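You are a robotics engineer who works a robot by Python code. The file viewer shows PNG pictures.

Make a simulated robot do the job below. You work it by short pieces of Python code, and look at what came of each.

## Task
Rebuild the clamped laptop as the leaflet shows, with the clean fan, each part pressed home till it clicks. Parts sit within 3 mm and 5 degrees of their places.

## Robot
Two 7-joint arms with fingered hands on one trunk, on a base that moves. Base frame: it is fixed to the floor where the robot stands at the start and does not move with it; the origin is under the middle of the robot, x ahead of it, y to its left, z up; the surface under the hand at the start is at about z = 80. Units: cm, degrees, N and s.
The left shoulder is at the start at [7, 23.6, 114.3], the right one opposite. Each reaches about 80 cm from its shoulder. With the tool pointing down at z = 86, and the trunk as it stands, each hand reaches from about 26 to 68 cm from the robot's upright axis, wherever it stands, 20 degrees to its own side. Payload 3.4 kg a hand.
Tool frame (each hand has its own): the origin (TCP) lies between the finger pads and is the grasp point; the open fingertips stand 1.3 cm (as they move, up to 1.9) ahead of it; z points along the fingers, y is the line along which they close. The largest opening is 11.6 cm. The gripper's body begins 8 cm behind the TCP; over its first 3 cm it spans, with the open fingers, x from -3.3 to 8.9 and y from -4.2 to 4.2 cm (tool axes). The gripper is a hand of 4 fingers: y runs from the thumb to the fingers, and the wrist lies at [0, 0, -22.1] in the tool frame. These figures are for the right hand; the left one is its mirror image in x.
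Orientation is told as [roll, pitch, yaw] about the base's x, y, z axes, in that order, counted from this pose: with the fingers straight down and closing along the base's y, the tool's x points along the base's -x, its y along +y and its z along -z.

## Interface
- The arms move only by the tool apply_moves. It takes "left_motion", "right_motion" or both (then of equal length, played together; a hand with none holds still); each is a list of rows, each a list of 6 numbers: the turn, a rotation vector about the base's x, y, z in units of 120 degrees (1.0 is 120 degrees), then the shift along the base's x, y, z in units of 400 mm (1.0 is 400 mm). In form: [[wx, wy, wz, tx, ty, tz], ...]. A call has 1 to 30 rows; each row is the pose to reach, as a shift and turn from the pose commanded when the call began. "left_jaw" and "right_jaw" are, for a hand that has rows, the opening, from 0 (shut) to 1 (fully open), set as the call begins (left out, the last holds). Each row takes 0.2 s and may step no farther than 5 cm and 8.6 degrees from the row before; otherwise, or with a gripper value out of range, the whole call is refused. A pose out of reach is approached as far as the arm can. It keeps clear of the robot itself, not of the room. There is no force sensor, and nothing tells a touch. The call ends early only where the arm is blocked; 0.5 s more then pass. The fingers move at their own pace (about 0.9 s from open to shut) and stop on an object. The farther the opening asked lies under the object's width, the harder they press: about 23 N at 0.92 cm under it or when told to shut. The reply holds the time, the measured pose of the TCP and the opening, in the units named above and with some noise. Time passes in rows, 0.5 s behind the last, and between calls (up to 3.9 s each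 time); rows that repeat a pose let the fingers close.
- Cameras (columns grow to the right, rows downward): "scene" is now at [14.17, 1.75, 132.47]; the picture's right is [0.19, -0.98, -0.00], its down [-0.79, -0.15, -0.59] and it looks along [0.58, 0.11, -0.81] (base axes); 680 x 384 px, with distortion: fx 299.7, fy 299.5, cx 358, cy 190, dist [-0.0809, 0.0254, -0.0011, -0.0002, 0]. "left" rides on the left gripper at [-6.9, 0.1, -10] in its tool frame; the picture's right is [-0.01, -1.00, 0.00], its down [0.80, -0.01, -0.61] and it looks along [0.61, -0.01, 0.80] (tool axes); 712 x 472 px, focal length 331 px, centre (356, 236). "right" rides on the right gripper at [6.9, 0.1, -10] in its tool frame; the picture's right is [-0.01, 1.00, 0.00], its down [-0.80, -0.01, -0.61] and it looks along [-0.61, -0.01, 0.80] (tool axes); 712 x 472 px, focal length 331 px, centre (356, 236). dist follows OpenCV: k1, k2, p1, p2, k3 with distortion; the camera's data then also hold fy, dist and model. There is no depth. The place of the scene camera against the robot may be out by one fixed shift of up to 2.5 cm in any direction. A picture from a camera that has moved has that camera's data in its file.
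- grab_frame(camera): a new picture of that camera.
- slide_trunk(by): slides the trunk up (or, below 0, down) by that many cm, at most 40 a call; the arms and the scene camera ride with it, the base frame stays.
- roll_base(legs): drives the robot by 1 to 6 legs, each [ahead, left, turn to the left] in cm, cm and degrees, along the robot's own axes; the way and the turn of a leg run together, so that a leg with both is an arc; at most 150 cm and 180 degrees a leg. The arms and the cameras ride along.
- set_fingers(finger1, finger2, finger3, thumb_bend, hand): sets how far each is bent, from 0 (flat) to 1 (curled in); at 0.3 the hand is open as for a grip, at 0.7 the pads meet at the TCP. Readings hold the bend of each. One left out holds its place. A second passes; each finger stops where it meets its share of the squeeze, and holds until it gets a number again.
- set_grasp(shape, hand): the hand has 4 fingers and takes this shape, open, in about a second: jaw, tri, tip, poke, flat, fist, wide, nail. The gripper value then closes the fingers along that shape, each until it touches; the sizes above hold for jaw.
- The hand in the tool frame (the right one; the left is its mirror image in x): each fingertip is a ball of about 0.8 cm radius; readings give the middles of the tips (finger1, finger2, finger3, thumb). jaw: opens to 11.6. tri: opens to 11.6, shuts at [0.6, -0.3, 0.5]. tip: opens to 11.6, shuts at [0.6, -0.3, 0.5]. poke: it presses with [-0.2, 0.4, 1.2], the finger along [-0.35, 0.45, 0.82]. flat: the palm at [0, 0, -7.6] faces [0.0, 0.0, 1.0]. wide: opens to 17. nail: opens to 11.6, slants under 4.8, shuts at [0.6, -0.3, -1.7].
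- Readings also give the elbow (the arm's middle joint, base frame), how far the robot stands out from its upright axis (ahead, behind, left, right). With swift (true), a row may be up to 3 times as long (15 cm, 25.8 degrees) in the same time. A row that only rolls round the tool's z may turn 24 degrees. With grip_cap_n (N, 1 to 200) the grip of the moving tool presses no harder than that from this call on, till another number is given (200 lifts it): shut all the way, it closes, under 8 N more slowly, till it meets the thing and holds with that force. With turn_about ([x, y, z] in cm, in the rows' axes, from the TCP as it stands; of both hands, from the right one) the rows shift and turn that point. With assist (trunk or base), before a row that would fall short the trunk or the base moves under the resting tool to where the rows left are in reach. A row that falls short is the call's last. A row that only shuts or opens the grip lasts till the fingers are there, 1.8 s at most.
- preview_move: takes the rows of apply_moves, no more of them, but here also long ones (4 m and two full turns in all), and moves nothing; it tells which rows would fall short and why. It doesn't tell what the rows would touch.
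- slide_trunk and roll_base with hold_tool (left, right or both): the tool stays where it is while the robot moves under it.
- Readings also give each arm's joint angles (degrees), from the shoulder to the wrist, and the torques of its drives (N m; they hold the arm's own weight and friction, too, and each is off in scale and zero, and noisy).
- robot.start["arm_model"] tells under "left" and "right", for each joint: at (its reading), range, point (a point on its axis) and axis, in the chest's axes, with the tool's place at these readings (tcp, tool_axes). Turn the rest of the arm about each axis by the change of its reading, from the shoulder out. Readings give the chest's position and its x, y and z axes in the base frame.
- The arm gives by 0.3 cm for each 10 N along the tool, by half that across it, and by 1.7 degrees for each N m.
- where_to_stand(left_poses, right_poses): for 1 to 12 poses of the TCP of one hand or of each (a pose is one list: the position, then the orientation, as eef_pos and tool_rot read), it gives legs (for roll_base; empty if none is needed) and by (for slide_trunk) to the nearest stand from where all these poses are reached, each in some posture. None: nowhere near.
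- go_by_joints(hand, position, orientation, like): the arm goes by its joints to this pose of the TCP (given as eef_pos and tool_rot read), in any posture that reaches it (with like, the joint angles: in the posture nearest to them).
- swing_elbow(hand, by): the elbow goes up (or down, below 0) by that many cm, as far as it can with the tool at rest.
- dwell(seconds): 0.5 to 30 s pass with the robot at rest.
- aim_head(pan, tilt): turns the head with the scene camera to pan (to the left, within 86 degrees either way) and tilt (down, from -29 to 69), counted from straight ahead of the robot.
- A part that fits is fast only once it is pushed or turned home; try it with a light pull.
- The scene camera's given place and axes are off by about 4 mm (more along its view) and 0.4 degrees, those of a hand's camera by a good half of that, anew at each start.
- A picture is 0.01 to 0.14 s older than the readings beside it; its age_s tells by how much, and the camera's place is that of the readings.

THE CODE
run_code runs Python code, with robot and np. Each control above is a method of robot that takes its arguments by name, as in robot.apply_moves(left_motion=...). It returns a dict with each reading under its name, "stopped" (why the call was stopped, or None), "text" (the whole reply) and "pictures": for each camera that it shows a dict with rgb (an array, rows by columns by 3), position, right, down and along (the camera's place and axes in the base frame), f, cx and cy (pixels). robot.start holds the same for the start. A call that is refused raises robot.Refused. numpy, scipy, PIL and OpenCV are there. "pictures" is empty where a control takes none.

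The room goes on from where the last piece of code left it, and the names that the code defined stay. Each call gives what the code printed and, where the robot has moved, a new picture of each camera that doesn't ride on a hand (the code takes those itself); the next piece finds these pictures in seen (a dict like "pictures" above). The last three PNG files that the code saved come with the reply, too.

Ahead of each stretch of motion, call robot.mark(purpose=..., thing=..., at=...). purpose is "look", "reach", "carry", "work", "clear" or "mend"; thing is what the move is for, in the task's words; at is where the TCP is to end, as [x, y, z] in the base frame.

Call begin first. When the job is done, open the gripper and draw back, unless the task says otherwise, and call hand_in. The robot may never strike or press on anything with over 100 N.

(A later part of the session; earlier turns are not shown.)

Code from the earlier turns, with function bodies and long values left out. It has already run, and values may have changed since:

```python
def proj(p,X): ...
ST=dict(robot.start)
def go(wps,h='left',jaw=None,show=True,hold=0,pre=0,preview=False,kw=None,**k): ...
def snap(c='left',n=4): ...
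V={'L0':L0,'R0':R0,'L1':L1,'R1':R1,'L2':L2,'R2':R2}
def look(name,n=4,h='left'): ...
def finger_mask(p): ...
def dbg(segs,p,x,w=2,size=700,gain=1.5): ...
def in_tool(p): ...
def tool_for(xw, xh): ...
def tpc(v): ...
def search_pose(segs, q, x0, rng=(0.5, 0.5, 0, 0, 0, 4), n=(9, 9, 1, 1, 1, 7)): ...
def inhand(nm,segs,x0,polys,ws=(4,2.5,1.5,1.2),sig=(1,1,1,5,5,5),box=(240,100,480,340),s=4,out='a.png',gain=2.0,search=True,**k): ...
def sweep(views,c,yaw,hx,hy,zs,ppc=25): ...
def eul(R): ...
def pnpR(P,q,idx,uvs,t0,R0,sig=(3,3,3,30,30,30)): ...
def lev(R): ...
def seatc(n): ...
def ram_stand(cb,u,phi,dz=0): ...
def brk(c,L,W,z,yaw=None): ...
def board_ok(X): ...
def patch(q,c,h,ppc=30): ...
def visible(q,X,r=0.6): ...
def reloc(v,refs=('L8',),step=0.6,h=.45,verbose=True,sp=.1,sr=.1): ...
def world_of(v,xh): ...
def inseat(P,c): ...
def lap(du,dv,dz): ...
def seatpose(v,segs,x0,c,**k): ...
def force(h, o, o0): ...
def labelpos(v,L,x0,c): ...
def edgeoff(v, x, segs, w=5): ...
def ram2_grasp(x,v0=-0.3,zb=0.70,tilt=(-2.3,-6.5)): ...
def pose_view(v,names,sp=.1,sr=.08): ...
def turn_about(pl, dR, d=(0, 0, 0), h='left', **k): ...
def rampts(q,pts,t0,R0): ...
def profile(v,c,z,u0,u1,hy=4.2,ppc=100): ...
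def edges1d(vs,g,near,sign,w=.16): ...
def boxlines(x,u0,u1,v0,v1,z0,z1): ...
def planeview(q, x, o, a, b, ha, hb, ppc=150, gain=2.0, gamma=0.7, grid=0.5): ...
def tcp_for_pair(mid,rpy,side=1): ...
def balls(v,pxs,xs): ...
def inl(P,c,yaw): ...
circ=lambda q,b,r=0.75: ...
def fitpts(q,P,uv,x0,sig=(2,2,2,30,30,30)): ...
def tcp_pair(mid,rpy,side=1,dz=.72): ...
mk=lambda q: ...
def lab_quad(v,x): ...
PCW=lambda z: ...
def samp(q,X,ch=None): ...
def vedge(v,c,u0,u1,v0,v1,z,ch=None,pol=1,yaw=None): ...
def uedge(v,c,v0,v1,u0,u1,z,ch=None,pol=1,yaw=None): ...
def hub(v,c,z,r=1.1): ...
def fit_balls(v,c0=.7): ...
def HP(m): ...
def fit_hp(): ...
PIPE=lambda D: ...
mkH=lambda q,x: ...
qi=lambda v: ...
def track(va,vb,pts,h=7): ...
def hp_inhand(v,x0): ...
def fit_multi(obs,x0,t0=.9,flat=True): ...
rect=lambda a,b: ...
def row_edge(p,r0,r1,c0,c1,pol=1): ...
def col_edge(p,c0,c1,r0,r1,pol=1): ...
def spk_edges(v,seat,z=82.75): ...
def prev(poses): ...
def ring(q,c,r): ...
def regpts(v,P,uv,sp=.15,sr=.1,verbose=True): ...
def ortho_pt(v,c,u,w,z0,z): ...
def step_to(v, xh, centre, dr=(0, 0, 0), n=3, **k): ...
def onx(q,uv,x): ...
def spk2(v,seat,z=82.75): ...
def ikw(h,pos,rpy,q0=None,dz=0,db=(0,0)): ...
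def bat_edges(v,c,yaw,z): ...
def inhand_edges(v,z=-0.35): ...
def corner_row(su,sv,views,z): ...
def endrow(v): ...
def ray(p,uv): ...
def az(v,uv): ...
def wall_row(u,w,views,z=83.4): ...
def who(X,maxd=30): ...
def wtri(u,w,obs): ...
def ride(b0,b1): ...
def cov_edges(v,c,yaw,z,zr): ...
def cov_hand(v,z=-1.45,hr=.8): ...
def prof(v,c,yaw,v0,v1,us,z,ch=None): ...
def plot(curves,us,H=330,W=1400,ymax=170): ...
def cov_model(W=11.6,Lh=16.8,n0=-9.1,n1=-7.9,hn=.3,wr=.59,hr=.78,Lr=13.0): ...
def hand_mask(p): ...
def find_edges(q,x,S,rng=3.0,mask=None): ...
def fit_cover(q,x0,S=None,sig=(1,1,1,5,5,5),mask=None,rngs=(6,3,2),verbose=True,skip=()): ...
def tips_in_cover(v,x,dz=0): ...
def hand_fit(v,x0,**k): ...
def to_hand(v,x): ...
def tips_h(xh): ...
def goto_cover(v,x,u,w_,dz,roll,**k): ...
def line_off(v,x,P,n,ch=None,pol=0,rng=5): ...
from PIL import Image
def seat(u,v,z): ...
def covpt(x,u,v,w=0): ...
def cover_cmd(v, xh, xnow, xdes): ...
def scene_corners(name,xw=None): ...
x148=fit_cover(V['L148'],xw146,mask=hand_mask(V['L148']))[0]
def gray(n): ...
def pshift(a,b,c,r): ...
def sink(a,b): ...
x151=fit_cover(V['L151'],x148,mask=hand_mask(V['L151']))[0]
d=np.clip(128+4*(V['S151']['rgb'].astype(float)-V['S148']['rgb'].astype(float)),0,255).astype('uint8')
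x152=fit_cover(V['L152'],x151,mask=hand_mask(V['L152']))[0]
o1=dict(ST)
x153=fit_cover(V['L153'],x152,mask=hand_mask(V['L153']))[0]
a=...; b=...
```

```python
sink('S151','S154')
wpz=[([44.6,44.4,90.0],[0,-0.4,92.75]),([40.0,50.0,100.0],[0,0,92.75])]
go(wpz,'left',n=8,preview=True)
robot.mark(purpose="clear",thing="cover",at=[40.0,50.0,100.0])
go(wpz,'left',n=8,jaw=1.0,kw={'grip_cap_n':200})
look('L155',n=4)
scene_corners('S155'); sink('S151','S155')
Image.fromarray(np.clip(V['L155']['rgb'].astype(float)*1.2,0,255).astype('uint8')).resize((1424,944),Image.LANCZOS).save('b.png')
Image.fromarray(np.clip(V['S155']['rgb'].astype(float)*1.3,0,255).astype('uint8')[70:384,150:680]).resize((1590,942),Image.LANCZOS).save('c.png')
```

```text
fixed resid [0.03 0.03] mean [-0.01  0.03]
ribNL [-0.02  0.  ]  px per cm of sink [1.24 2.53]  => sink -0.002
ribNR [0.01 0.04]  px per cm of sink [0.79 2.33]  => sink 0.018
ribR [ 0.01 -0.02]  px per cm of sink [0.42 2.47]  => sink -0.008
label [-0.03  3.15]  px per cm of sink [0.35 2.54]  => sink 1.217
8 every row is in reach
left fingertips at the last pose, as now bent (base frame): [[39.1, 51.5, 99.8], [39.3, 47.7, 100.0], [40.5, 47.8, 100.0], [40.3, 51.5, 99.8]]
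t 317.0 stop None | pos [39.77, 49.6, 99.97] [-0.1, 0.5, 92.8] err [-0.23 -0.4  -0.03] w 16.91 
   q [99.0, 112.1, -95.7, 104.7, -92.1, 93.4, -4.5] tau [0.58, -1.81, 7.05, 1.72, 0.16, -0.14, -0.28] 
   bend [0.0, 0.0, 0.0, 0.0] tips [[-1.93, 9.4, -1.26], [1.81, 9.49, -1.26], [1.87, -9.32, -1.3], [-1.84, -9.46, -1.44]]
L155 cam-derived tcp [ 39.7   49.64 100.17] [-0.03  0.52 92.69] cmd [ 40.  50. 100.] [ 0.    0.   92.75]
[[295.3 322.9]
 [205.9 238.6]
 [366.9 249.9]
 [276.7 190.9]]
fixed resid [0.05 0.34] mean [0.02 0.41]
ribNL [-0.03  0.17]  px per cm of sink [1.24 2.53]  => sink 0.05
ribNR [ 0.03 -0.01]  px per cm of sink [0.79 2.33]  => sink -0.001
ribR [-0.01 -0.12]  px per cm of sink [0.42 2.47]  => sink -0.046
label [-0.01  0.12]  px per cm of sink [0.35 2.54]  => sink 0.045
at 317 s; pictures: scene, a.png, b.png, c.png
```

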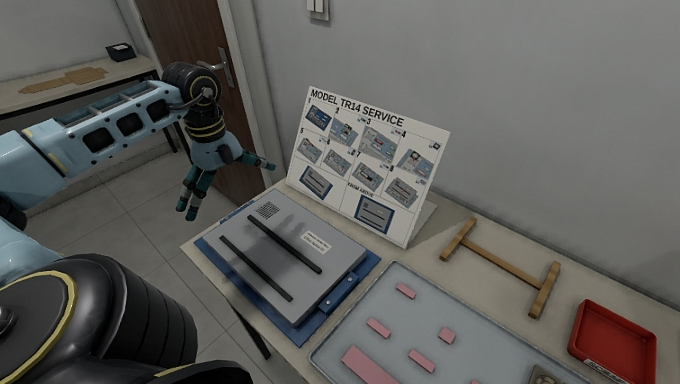

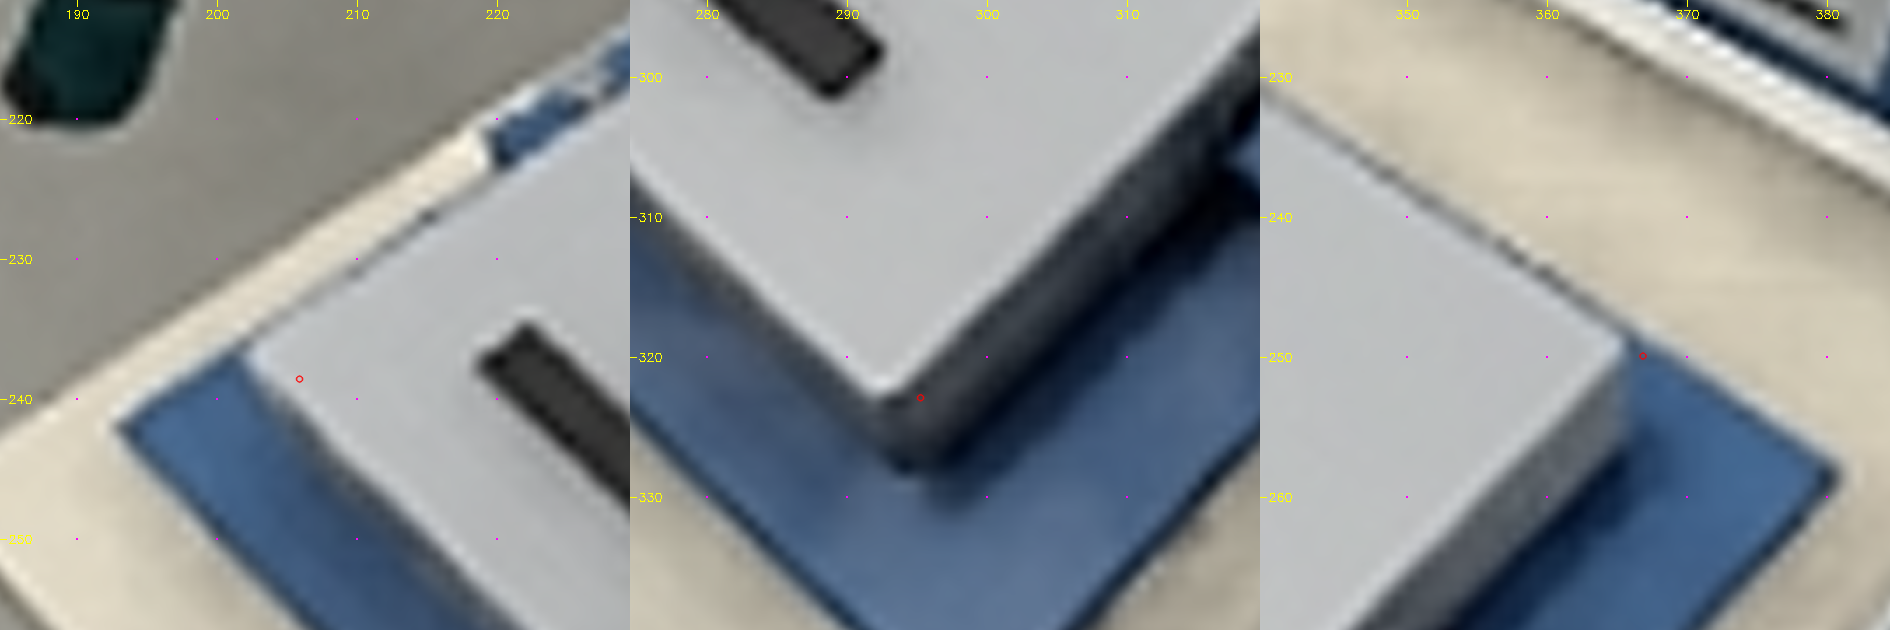

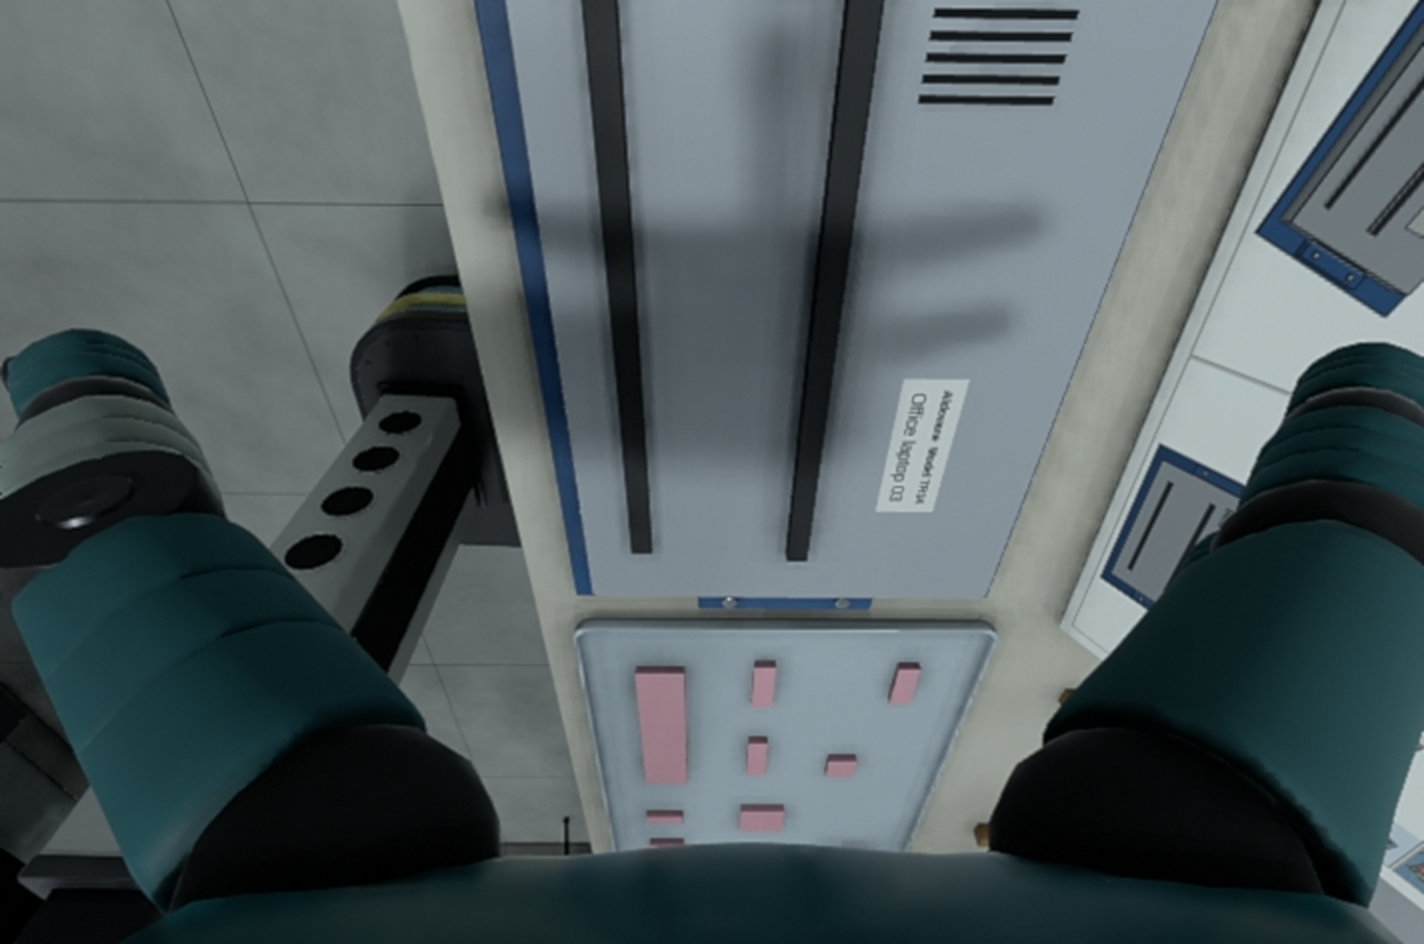

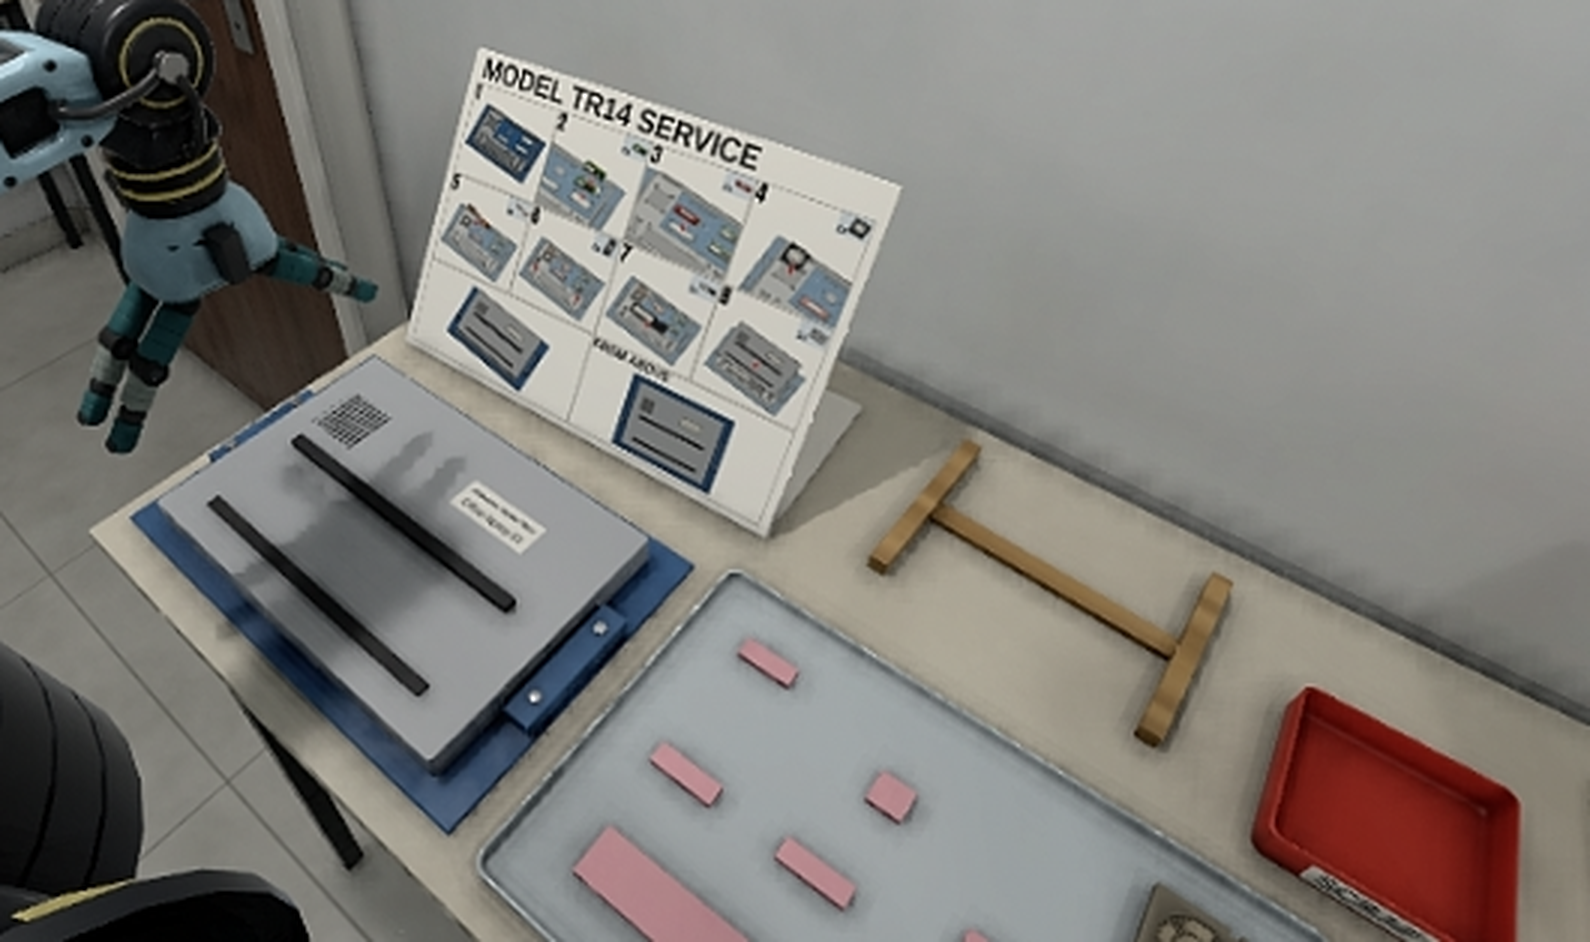

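```python
r=snap('right',n=4)
Image.fromarray(np.clip(r['rgb'].astype(float)*1.2,0,255).astype('uint8')).resize((1424,944),Image.LANCZOS).save('a.png')
print('dusty fan expected at', np.round(proj(V['S155'],np.array([56.1,-15.3,81.1])),1), 'right cam', np.round(proj(r,np.array([56.1,-15.3,81.1])),1))
print(ST['right_width'],ST['left_width'])
```

```text
dusty fan expected at [541.7 385.2] right cam [268.5 293. ]
11.59 16.91
at 317 s; pictures: a.png
```

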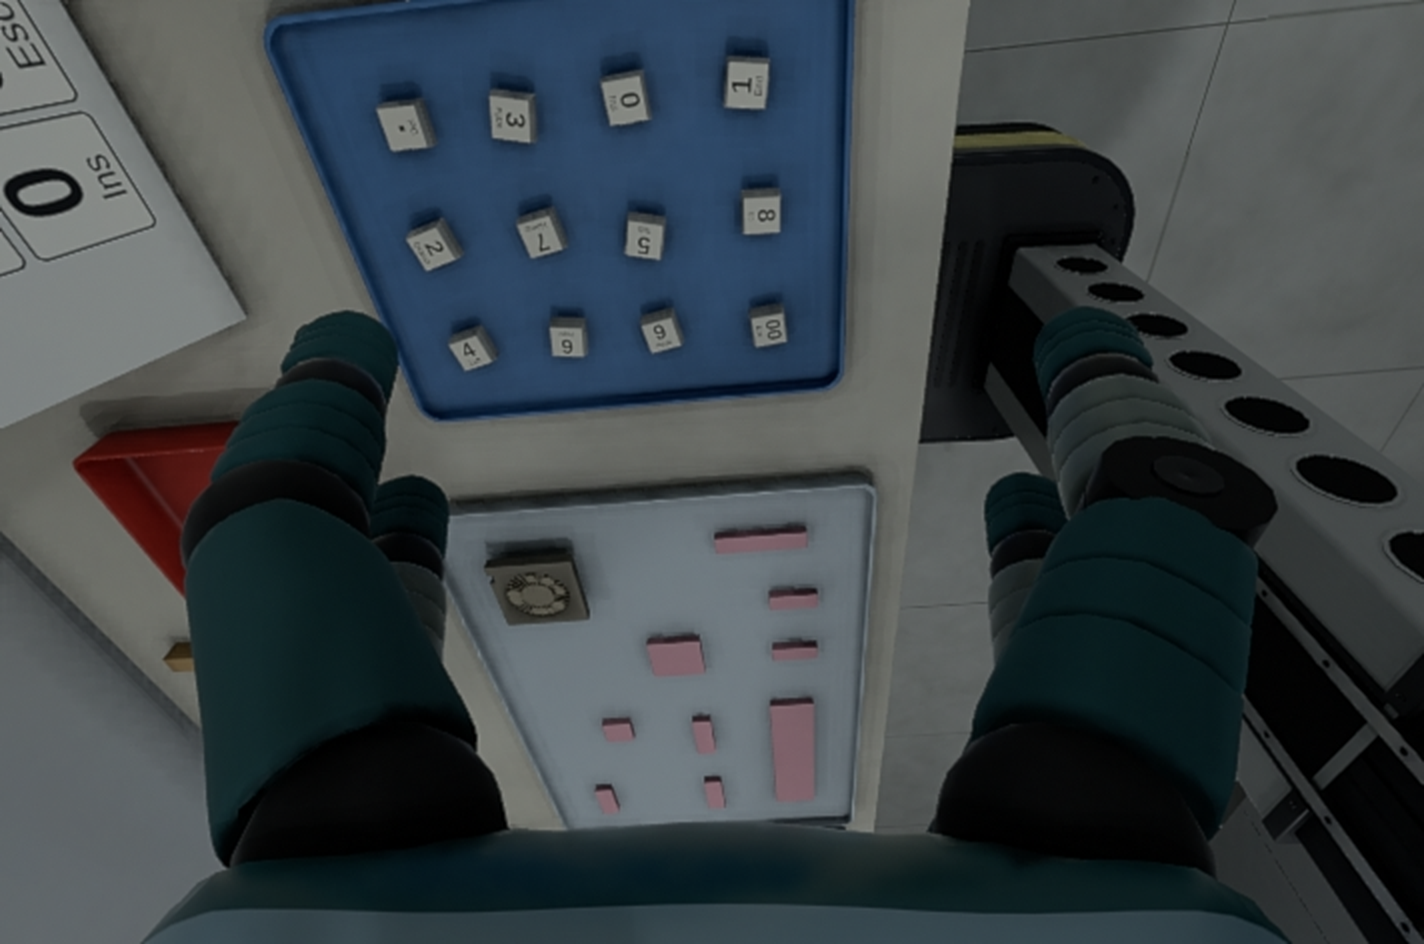

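Request:
hand_in()

```text
Handed in.
```

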